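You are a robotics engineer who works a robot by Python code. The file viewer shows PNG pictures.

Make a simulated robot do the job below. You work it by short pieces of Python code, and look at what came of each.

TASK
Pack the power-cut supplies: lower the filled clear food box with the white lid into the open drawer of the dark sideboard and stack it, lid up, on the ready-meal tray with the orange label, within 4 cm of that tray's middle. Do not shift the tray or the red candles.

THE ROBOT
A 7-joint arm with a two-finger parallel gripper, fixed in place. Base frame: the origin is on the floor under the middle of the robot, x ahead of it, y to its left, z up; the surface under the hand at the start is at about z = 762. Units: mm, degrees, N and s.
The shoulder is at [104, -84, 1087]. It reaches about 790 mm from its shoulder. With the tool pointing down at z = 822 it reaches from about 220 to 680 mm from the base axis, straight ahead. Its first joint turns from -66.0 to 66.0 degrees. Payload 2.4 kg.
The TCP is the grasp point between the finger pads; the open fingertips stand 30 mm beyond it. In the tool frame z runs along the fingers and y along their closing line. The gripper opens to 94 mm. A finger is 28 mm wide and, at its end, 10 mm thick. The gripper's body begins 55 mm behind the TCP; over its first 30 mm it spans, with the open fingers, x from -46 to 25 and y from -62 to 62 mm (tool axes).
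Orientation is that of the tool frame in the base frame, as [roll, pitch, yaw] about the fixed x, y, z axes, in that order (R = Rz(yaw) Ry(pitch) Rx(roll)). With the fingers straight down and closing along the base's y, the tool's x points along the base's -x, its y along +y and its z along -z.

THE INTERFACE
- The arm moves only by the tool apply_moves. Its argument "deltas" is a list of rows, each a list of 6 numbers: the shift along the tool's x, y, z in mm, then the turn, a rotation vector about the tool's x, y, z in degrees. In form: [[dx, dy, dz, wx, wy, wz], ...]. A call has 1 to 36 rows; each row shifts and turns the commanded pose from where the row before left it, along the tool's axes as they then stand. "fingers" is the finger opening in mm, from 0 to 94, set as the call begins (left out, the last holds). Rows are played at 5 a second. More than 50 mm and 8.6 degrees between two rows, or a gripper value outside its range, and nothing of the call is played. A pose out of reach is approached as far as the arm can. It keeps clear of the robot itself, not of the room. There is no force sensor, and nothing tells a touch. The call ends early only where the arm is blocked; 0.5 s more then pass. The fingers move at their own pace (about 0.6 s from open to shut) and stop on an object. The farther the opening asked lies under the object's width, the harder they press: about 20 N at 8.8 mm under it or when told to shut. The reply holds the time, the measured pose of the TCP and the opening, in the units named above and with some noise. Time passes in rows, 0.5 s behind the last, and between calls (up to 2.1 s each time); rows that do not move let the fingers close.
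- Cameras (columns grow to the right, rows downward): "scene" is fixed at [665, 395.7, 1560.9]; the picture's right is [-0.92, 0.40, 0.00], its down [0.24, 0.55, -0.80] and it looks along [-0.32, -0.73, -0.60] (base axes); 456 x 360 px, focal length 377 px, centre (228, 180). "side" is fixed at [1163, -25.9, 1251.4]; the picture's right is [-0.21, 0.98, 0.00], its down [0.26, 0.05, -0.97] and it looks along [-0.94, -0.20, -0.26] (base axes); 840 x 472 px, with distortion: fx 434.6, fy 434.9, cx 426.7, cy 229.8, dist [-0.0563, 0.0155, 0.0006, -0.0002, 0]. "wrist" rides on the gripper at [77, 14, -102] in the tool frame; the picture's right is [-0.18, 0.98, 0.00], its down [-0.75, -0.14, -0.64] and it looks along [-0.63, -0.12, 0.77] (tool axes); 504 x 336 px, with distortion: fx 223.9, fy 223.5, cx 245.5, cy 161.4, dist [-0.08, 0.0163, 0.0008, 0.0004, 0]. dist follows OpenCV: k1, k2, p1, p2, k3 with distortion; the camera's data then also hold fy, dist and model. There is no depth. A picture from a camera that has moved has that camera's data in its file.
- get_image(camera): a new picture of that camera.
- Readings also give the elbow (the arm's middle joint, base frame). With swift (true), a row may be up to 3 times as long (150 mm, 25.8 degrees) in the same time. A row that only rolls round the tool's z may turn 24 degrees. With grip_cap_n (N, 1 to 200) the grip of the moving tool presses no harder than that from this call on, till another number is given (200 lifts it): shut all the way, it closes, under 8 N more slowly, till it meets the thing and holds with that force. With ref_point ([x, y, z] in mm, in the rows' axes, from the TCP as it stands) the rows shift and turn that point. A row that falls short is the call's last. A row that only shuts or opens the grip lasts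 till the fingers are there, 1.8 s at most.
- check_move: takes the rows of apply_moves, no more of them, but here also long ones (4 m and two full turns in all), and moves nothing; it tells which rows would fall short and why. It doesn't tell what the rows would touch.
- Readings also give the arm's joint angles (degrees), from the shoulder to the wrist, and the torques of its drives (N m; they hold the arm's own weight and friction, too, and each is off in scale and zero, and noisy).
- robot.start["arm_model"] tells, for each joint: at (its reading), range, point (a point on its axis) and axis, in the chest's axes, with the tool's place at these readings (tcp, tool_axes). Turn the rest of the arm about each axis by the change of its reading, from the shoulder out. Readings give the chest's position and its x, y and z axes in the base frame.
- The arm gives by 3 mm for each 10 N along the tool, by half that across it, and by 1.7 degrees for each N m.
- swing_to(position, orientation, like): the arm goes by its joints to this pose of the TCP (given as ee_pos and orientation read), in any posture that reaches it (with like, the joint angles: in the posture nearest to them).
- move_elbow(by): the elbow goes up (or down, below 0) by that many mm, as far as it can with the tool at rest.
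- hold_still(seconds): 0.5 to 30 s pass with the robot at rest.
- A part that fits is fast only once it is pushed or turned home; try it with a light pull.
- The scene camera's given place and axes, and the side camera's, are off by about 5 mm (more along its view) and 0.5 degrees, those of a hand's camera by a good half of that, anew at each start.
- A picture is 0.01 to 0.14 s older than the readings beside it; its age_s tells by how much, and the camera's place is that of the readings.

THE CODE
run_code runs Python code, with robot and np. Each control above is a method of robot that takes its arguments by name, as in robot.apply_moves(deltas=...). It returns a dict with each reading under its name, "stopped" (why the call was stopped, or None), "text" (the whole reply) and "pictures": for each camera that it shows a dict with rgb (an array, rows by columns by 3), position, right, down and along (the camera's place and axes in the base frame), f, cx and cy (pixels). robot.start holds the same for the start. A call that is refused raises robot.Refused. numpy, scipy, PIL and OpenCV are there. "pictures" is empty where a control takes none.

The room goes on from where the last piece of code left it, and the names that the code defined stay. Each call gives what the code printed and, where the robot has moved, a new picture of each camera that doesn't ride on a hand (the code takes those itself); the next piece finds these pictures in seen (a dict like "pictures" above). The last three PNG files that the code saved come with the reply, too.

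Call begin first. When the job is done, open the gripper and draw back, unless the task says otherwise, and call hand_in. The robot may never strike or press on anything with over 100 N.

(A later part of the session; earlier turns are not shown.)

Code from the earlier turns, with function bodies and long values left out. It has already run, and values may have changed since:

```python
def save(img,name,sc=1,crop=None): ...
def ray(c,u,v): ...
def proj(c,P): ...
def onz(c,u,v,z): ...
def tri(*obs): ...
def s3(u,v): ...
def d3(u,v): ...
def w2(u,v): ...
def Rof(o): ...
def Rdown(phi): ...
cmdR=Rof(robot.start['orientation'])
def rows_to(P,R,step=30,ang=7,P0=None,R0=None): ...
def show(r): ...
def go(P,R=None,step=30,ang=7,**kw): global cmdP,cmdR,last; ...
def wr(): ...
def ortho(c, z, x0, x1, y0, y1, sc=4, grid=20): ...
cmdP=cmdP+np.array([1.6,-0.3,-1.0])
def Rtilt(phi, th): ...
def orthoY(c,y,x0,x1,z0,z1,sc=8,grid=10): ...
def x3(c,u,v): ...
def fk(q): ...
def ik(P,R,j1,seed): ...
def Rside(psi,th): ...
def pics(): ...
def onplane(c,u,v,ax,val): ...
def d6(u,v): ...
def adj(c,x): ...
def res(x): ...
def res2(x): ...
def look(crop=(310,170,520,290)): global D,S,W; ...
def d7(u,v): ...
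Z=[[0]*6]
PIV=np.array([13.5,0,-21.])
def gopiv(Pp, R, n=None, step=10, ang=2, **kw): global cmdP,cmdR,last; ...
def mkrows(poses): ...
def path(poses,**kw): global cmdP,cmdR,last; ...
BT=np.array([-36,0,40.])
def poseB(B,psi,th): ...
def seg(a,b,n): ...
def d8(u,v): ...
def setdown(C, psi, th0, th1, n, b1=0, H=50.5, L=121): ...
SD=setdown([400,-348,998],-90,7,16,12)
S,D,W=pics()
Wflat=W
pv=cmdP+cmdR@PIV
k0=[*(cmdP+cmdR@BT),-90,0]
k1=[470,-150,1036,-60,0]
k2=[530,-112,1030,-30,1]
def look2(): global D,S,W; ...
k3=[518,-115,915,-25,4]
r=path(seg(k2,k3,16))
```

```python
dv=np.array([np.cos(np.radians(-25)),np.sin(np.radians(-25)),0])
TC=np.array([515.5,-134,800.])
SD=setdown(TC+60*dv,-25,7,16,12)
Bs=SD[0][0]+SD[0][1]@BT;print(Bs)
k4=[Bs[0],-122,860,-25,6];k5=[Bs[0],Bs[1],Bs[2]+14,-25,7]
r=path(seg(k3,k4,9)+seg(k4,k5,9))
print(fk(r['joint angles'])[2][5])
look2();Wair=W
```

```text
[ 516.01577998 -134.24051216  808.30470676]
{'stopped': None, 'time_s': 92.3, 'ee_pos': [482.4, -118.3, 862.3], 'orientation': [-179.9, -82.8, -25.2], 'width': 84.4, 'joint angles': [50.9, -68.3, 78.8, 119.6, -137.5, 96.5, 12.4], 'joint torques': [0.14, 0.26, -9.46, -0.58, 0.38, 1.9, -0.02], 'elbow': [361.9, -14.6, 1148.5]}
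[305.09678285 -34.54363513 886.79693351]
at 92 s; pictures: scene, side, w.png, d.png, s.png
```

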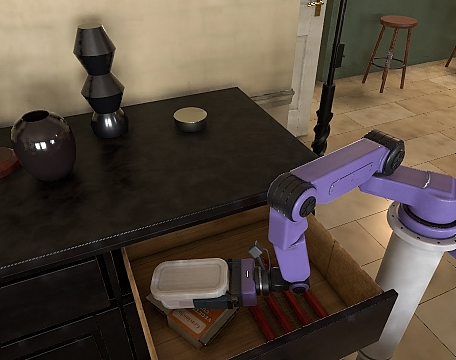

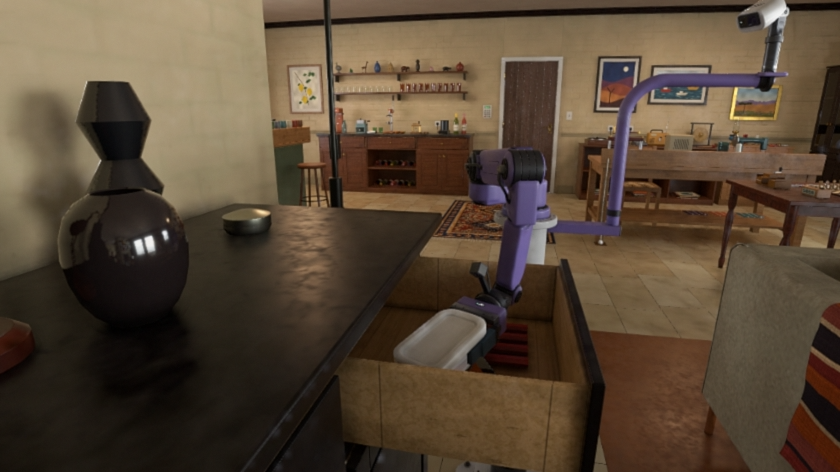

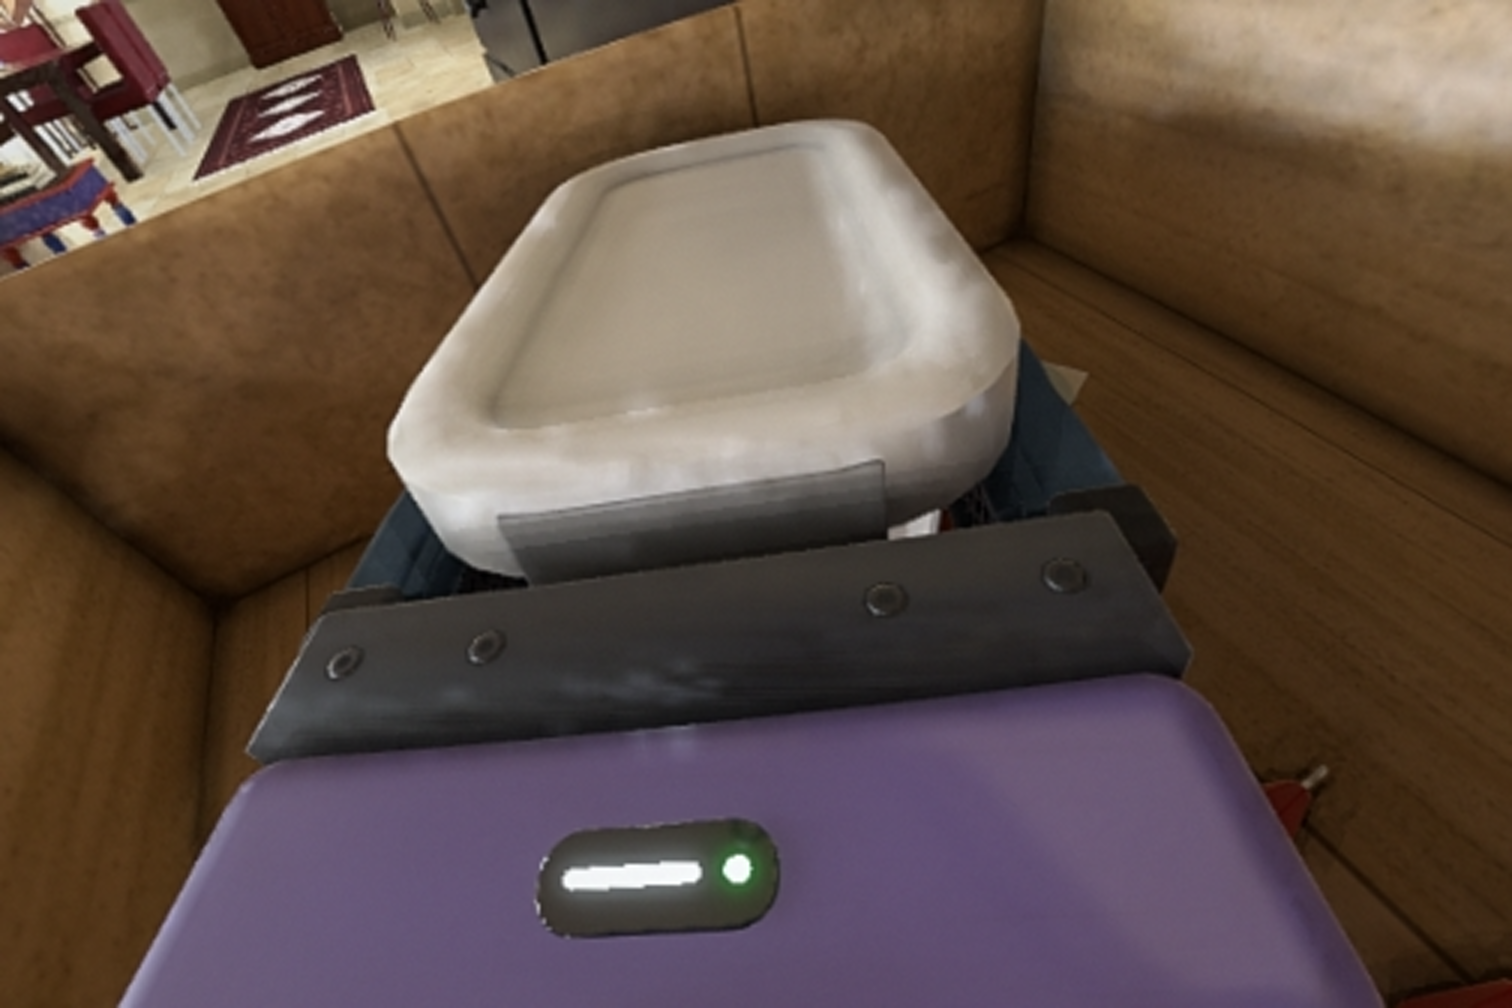

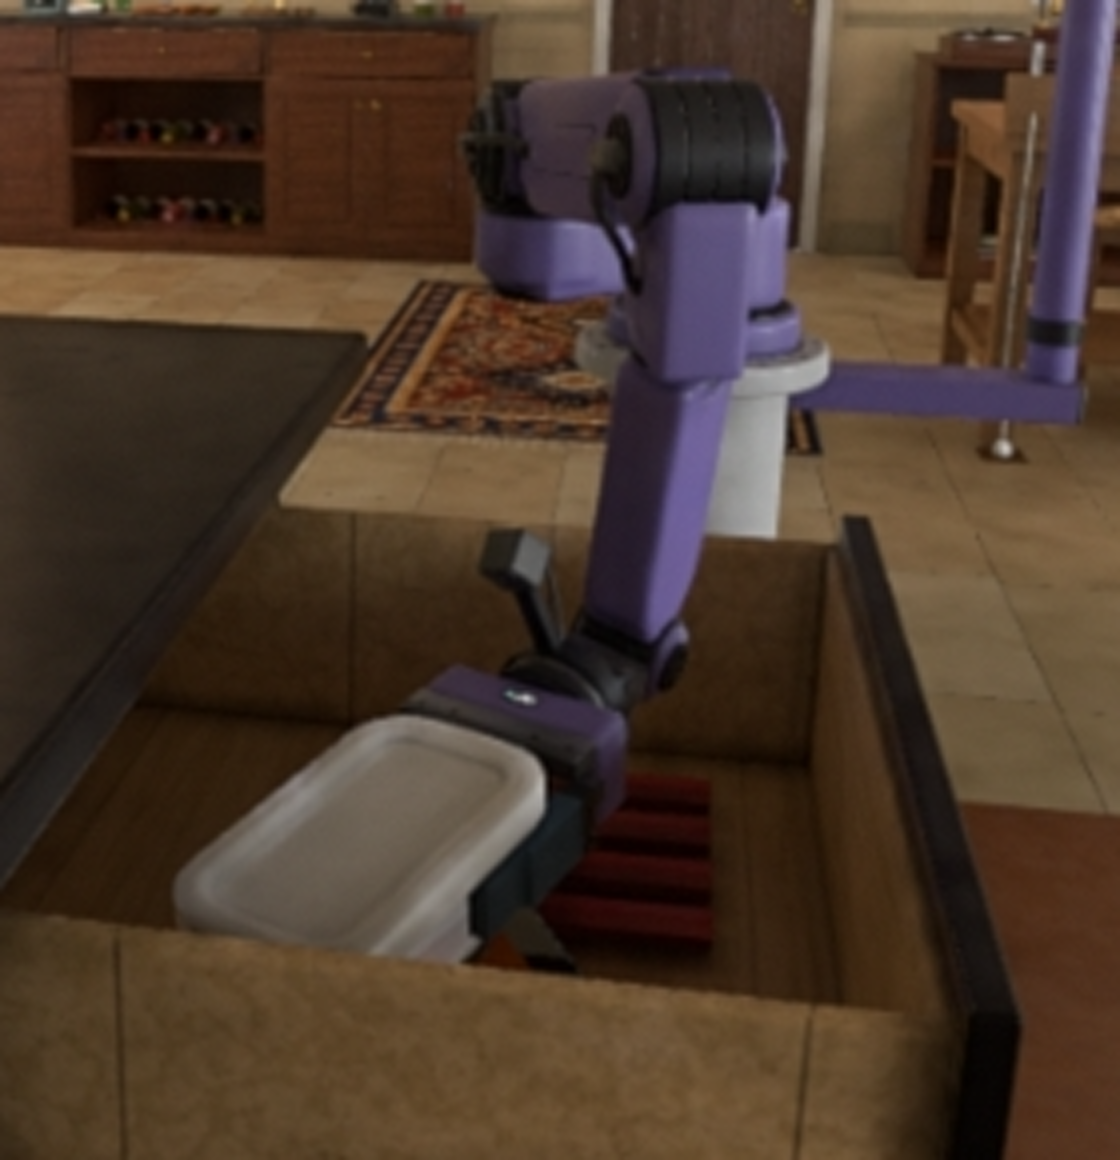

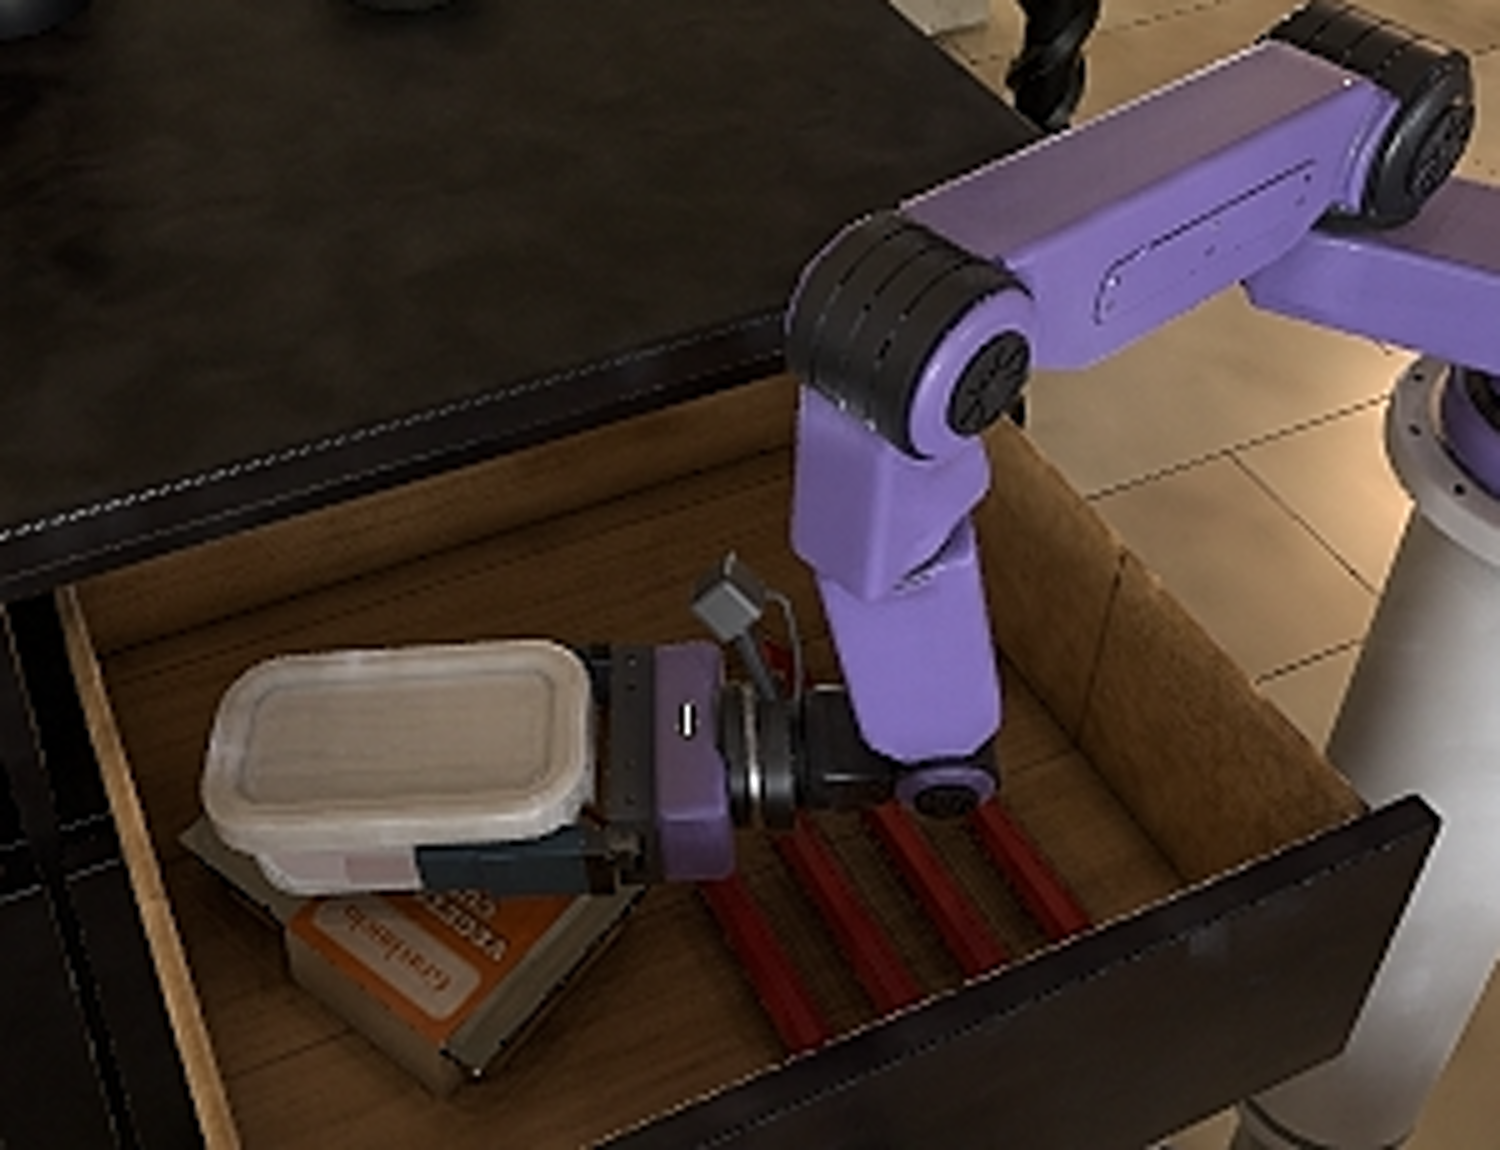

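```python
def lidrow(c):
    b=c['rgb'][:,255:270,2].astype(float).mean(1)
    seg_=b[0:70];g=np.diff(seg_);i=int(np.argmax(g));lo=max(i-2,0);wt=np.clip(g[lo:i+3],0,None)
    return round(float((wt*np.arange(lo,i+3)).sum()/wt.sum()),2)
l0=lidrow(Wair);print(l0,lidrow(Wflat))
import io,contextlib
for i in range(11):
    with contextlib.redirect_stdout(io.StringIO()):
        r=go(cmdP-[0,0,2])
    W=wr();l=lidrow(W)
    print(cmdP[2].round(1),r['ee_pos'],r['orientation'][1],r['joint torques'][4:],l,r['stopped'])
    if l<l0-1.0 or r['joint torques'][5]<1.45: break
look2()
```

```text
40.15 1.06
860.9 [483.5, -117.7, 861.7] -82.9 [0.47, 1.79, 0.01] 40.12 None
858.9 [484.0, -118.0, 858.3] -82.8 [0.4, 1.91, 0.04] 40.19 None
856.9 [482.2, -117.5, 856.8] -82.8 [0.33, 1.92, -0.02] 40.16 None
854.9 [483.3, -118.3, 855.1] -82.9 [0.39, 1.95, 0.04] 40.21 None
852.9 [483.1, -117.6, 853.0] -82.9 [0.5, 1.87, 0.06] 40.21 None
850.9 [482.8, -118.1, 851.5] -83.4 [0.26, 1.11, 0.03] 40.25 None
at 95 s; pictures: scene, side, w.png, d.png, s.png
```

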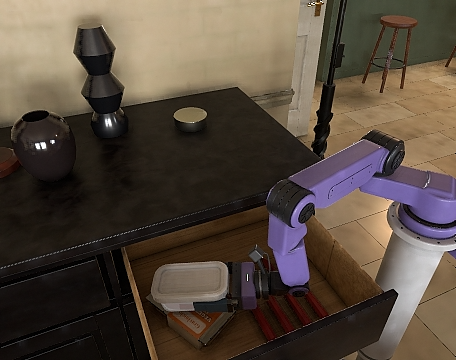

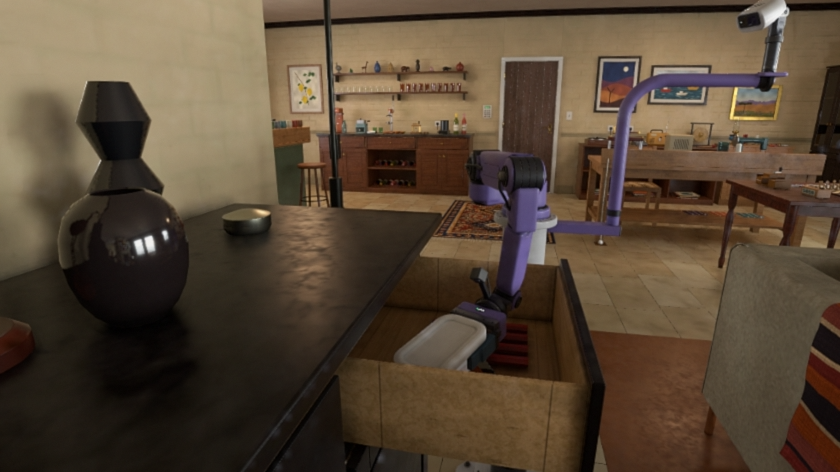

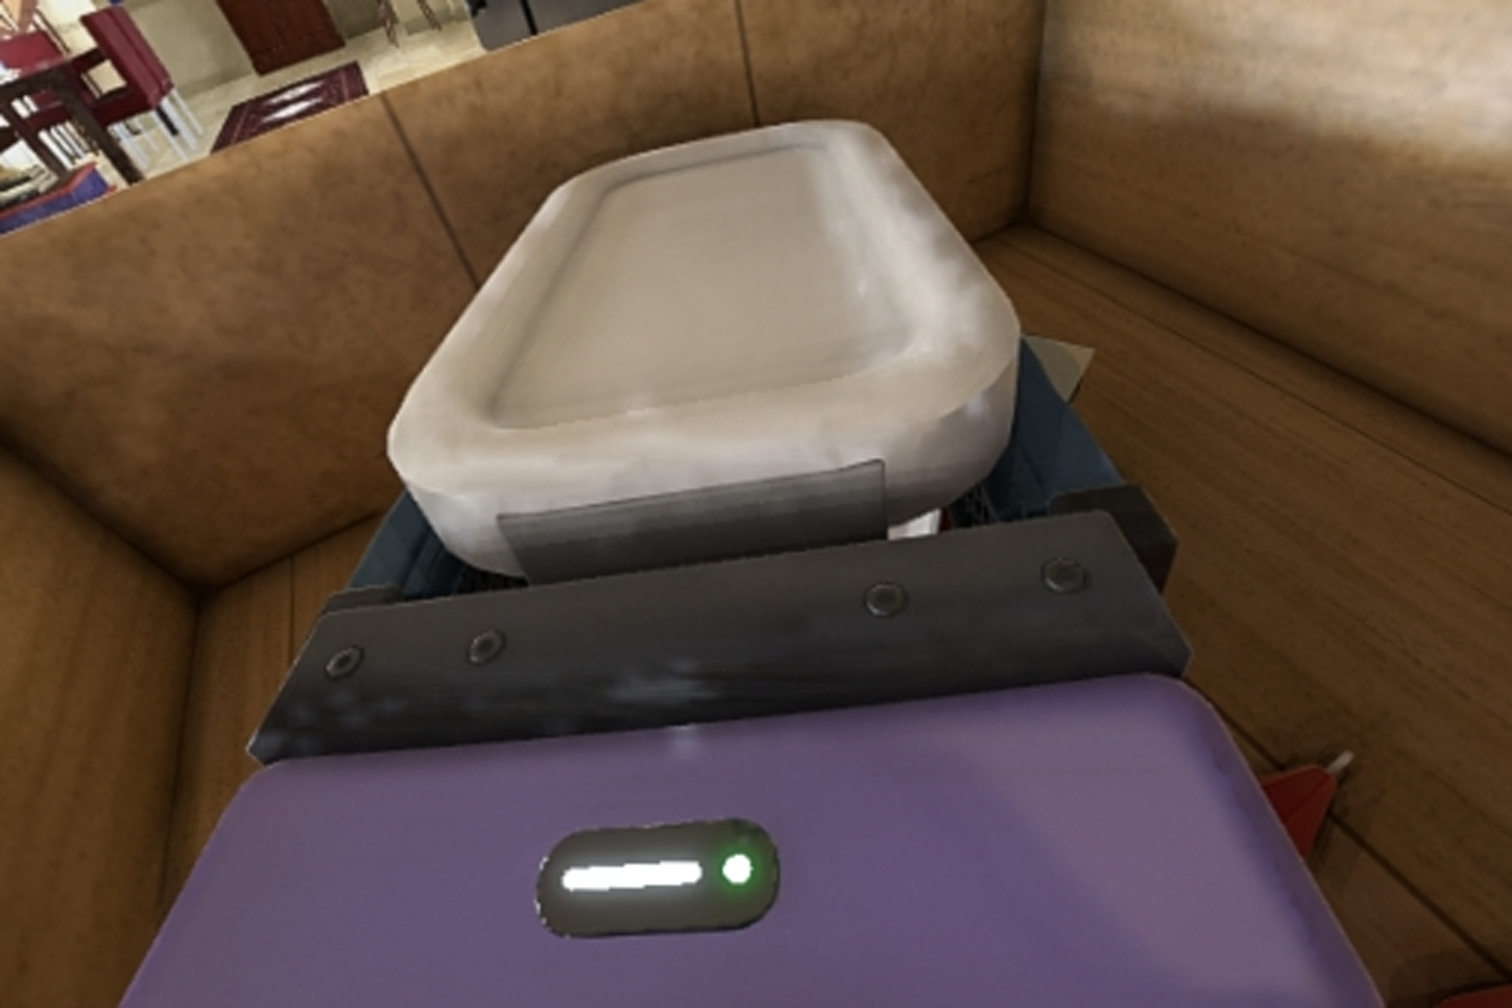

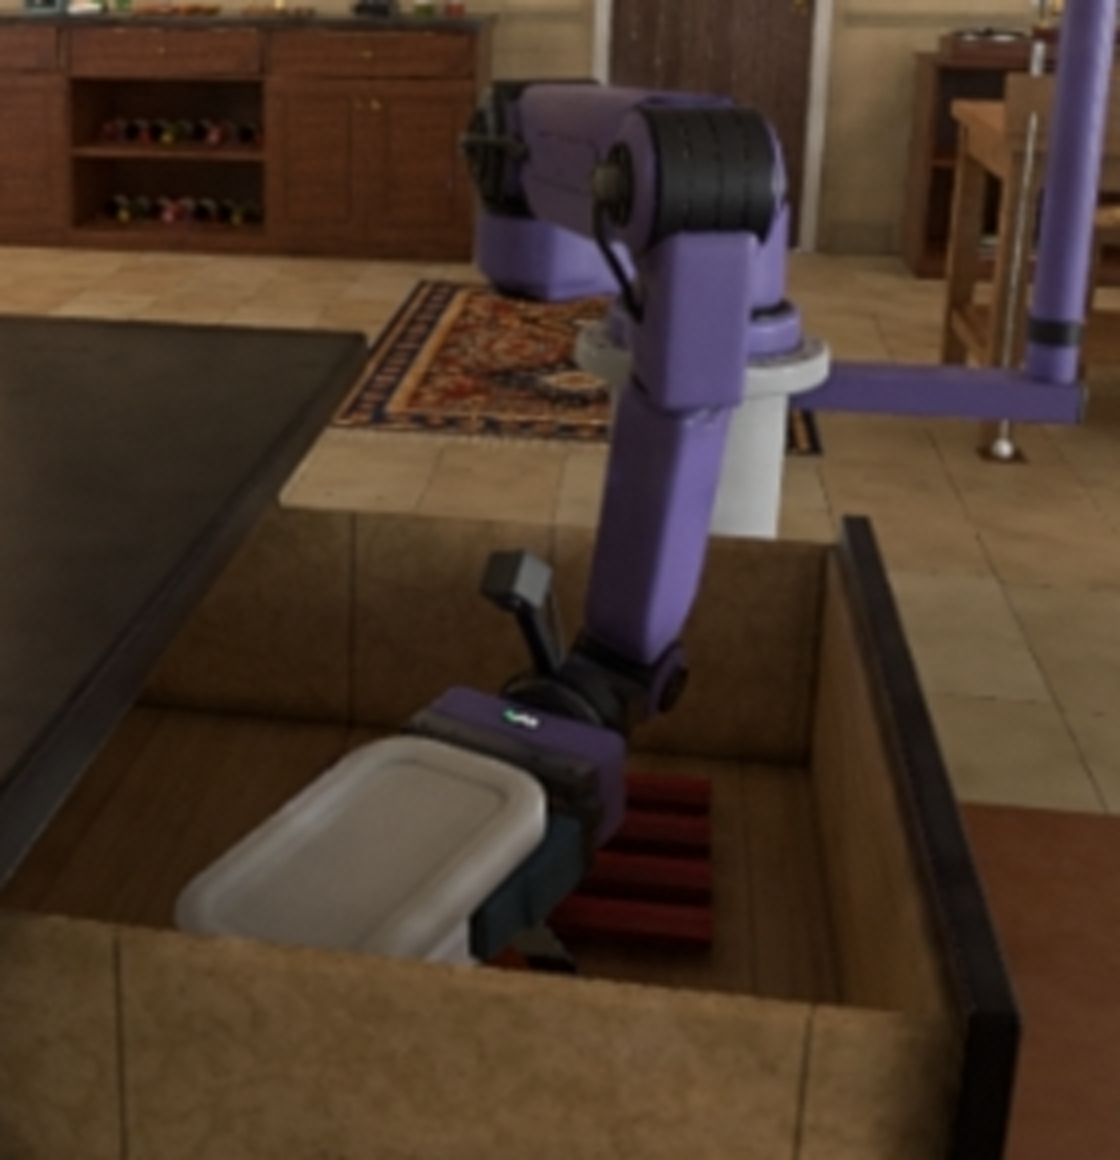

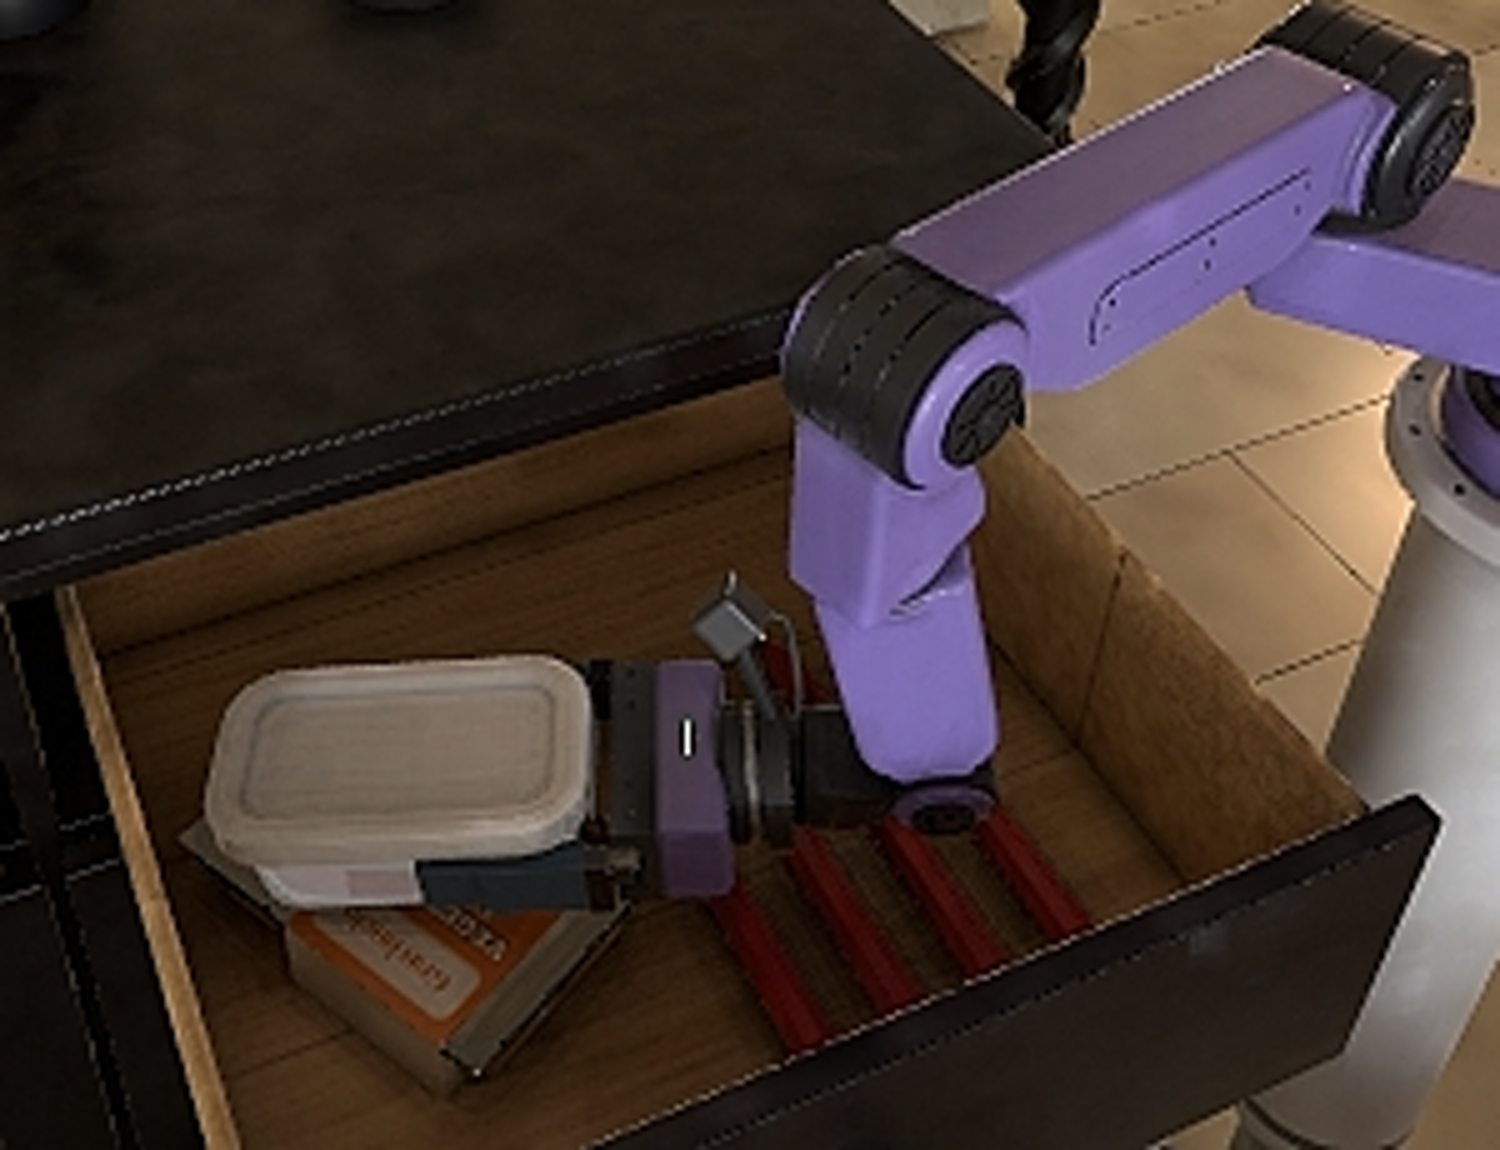

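```python
SD=setdown(TC+60*dv+[0,0,1.5],-25,7,16,12)
print(SD[0][0],cmdP)
for a,b in((1,5),(5,9),(9,12)):
    r=path(SD[a:b]);W=wr();print(lidrow(W))
    if r['stopped'] or r['joint torques'][5]<0.2: break
look2()
```

```text
[ 484.00992859 -119.31593855  850.41114195] [ 484.00992859 -119.31593855  850.91114195]
{'stopped': None, 'time_s': 96.4, 'ee_pos': [479.3, -117.3, 845.6], 'orientation': [179.5, -80.4, -24.8], 'width': 84.4, 'joint angles': [50.2, -67.9, 80.8, 118.5, -137.6, 94.6, 12.9], 'joint torques': [-0.43, 0.36, -8.58, 0.41, 0.2, 1.1, 0.02], 'elbow': [363.2, -15.9, 1141.3]}
24.3
{'stopped': None, 'time_s': 97.4, 'ee_pos': [478.0, -114.7, 839.3], 'orientation': [179.9, -77.3, -25.4], 'width': 84.4, 'joint angles': [49.7, -67.6, 80.1, 119.5, -138.1, 91.8, 13.3], 'joint torques': [-0.27, 0.09, -8.71, 0.25, 0.18, 1.17, -0.02], 'elbow': [360.8, -13.0, 1145.0]}
7.23
{'stopped': None, 'time_s': 98.4, 'ee_pos': [475.6, -114.0, 836.8], 'orientation': [179.9, -75.1, -25.2], 'width': 84.4, 'joint angles': [49.4, -67.3, 79.1, 120.5, -138.6, 89.6, 13.2], 'joint torques': [-0.52, 0.05, -5.64, 0.55, -0.17, -0.26, 0.02], 'elbow': [363.4, -9.3, 1147.5]}
1.26
at 98 s; pictures: scene, side, w.png, d.png, s.png
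```

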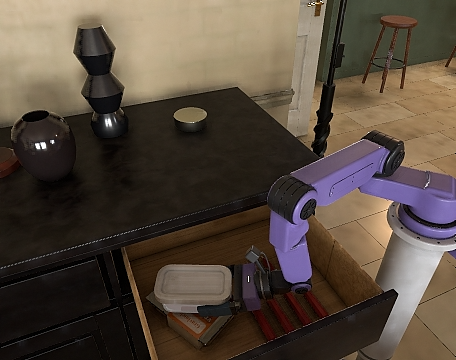

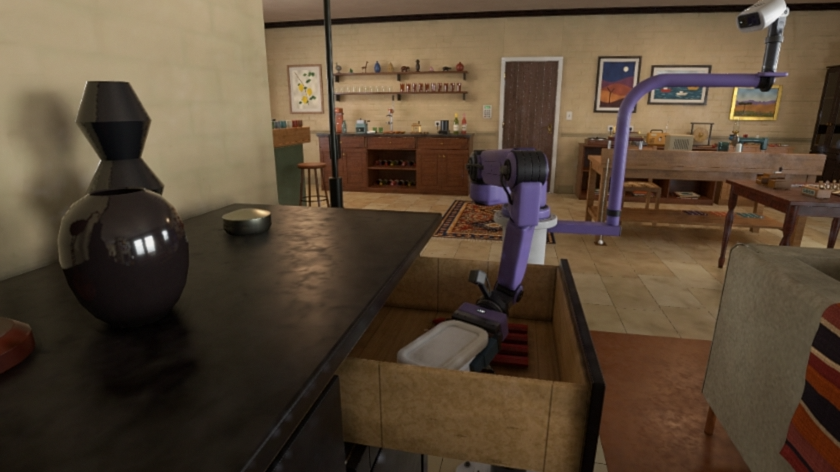

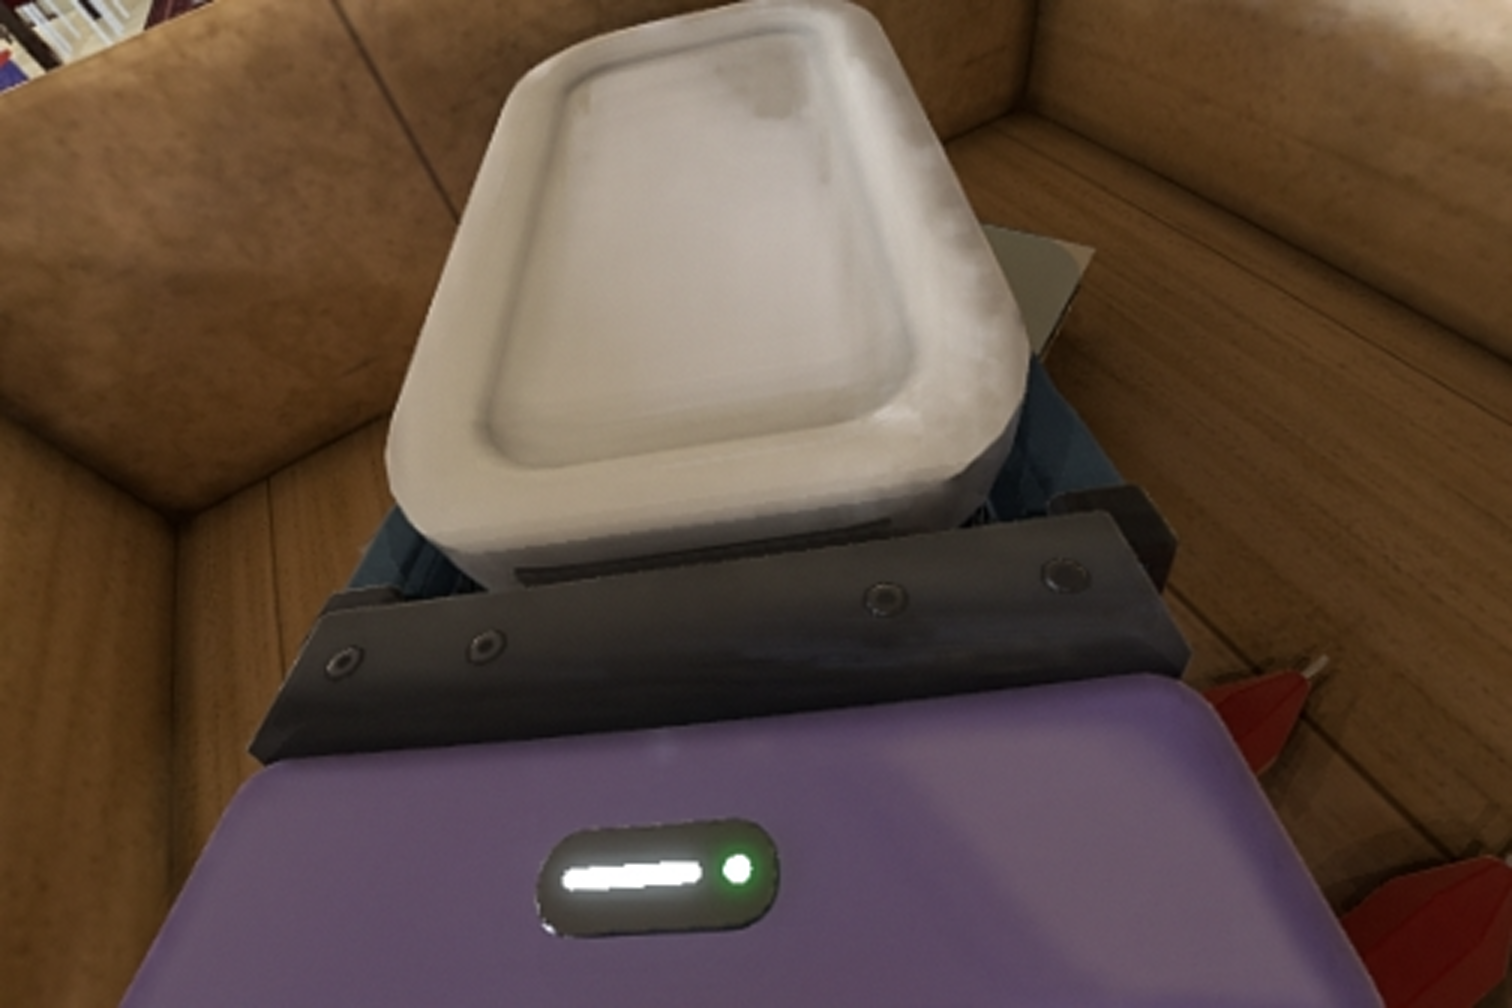

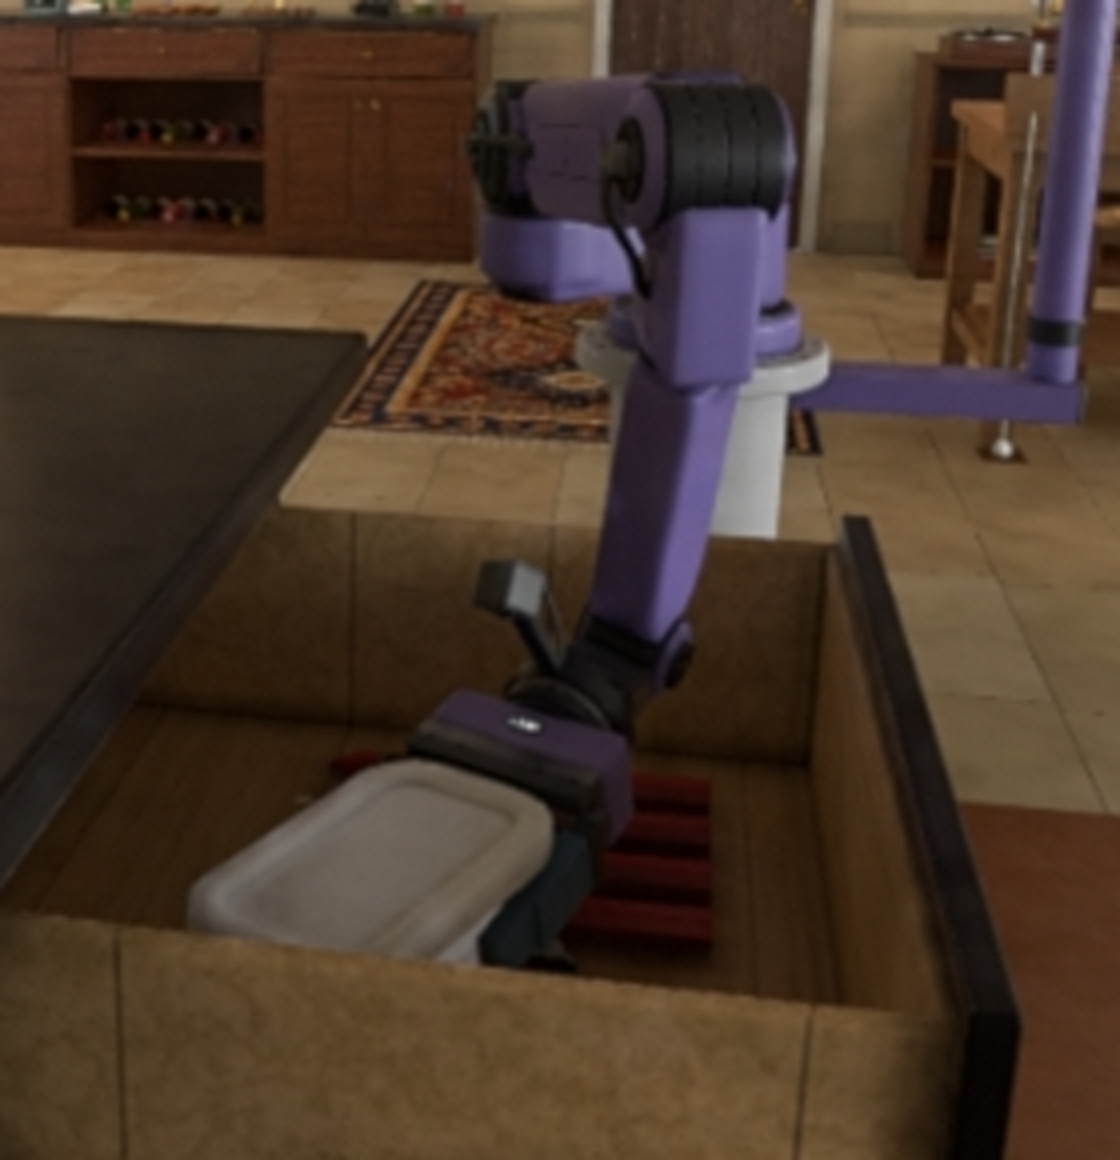

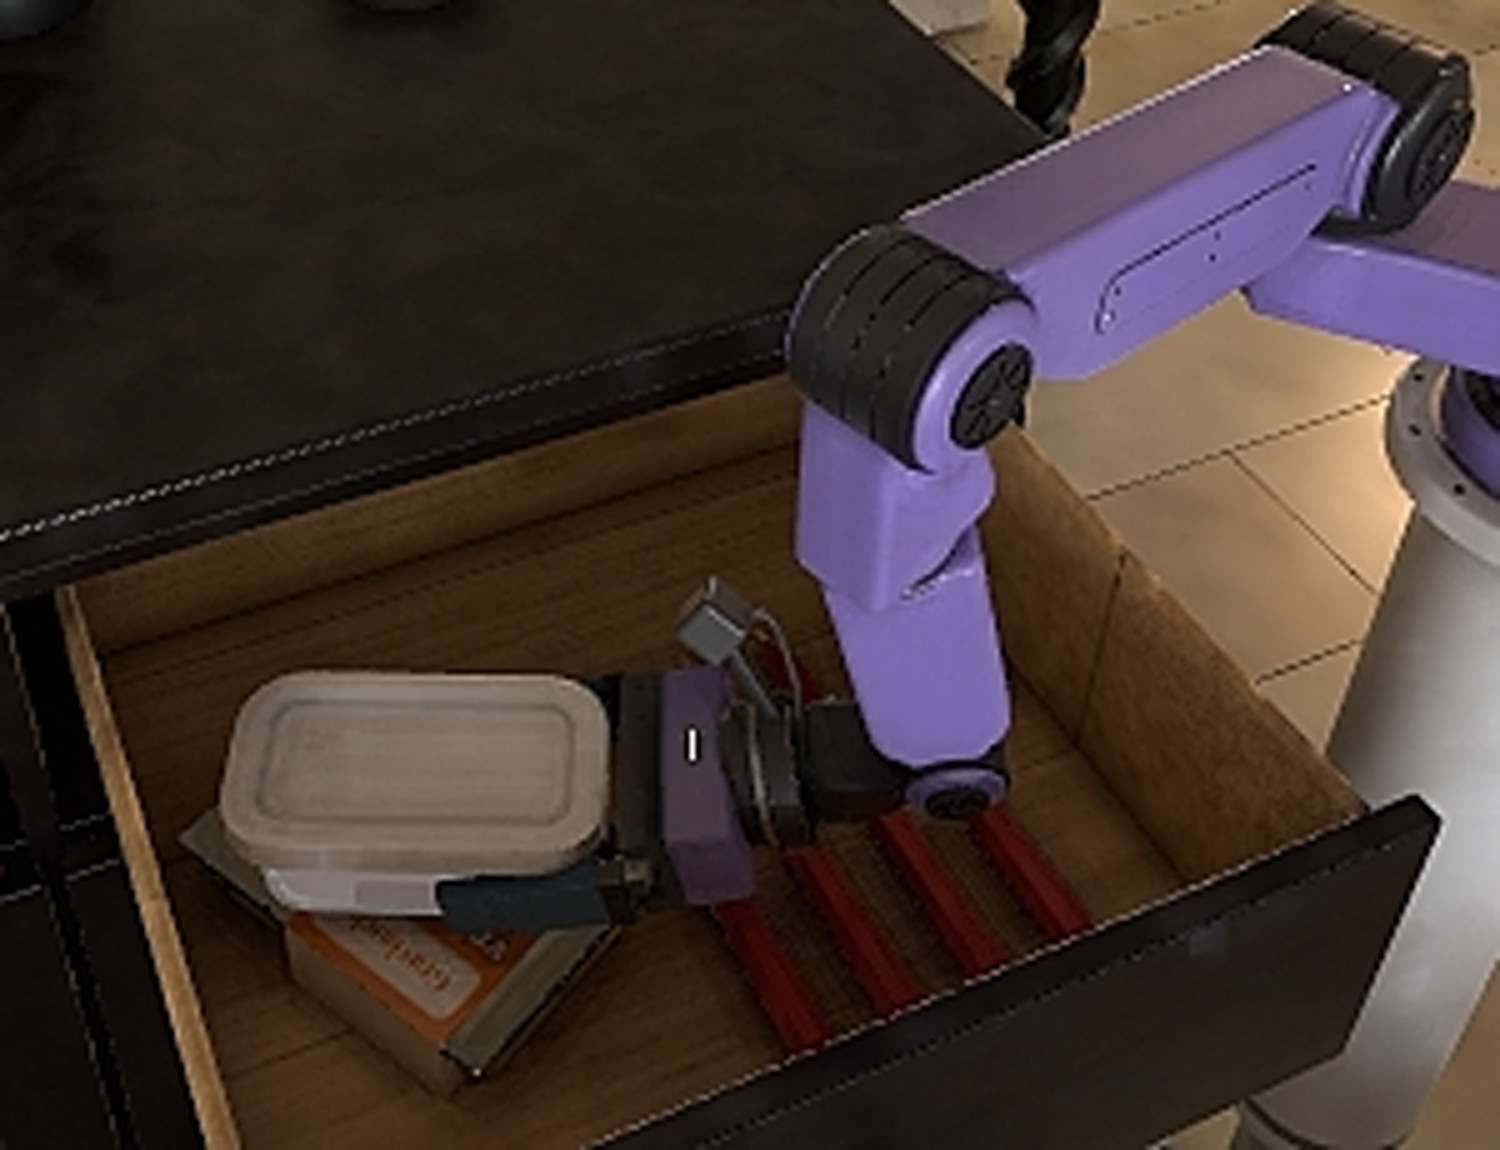

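```python
Sset=S
r=go(cmdP+[0,0,1.2])
r=robot.apply_moves(deltas=Z*4,fingers=94);show(r)
back=-dv*np.cos(np.radians(8))+np.array([0,0,np.sin(np.radians(8))])
r=go(cmdP+back*20,step=3)
look2()
```

```text
{'stopped': None, 'time_s': 98.7, 'ee_pos': [475.5, -113.9, 836.8], 'orientation': [179.9, -75.0, -25.2], 'width': 84.4, 'joint angles': [49.4, -67.3, 79.0, 120.6, -138.6, 89.6, 13.2], 'joint torques': [-0.44, -0.43, -6.88, 0.99, 0.18, 0.42, 0.05], 'elbow': [363.4, -9.3, 1147.5]}
{'stopped': None, 'time_s': 100.1, 'ee_pos': [475.0, -112.4, 836.5], 'orientation': [179.9, -74.5, -25.1], 'width': 94.2, 'joint angles': [49.4, -67.2, 78.8, 120.7, -138.8, 89.0, 13.1], 'joint torques': [-0.1, 0.12, -8.12, 0.13, 0.28, 1.08, 0.02], 'elbow': [363.6, -15.0, 1150.7]}
{'stopped': None, 'time_s': 101.8, 'ee_pos': [457.7, -105.5, 839.6], 'orientation': [180.0, -74.5, -25.1], 'width': 94.2, 'joint angles': [48.3, -69.6, 79.0, 124.0, -135.6, 90.8, 16.5], 'joint torques': [-0.28, 0.13, -8.04, 0.39, 0.36, 1.05, 0.01], 'elbow': [358.1, 5.4, 1151.5]}
at 102 s; pictures: scene, side, w.png, d.png, s.png
```

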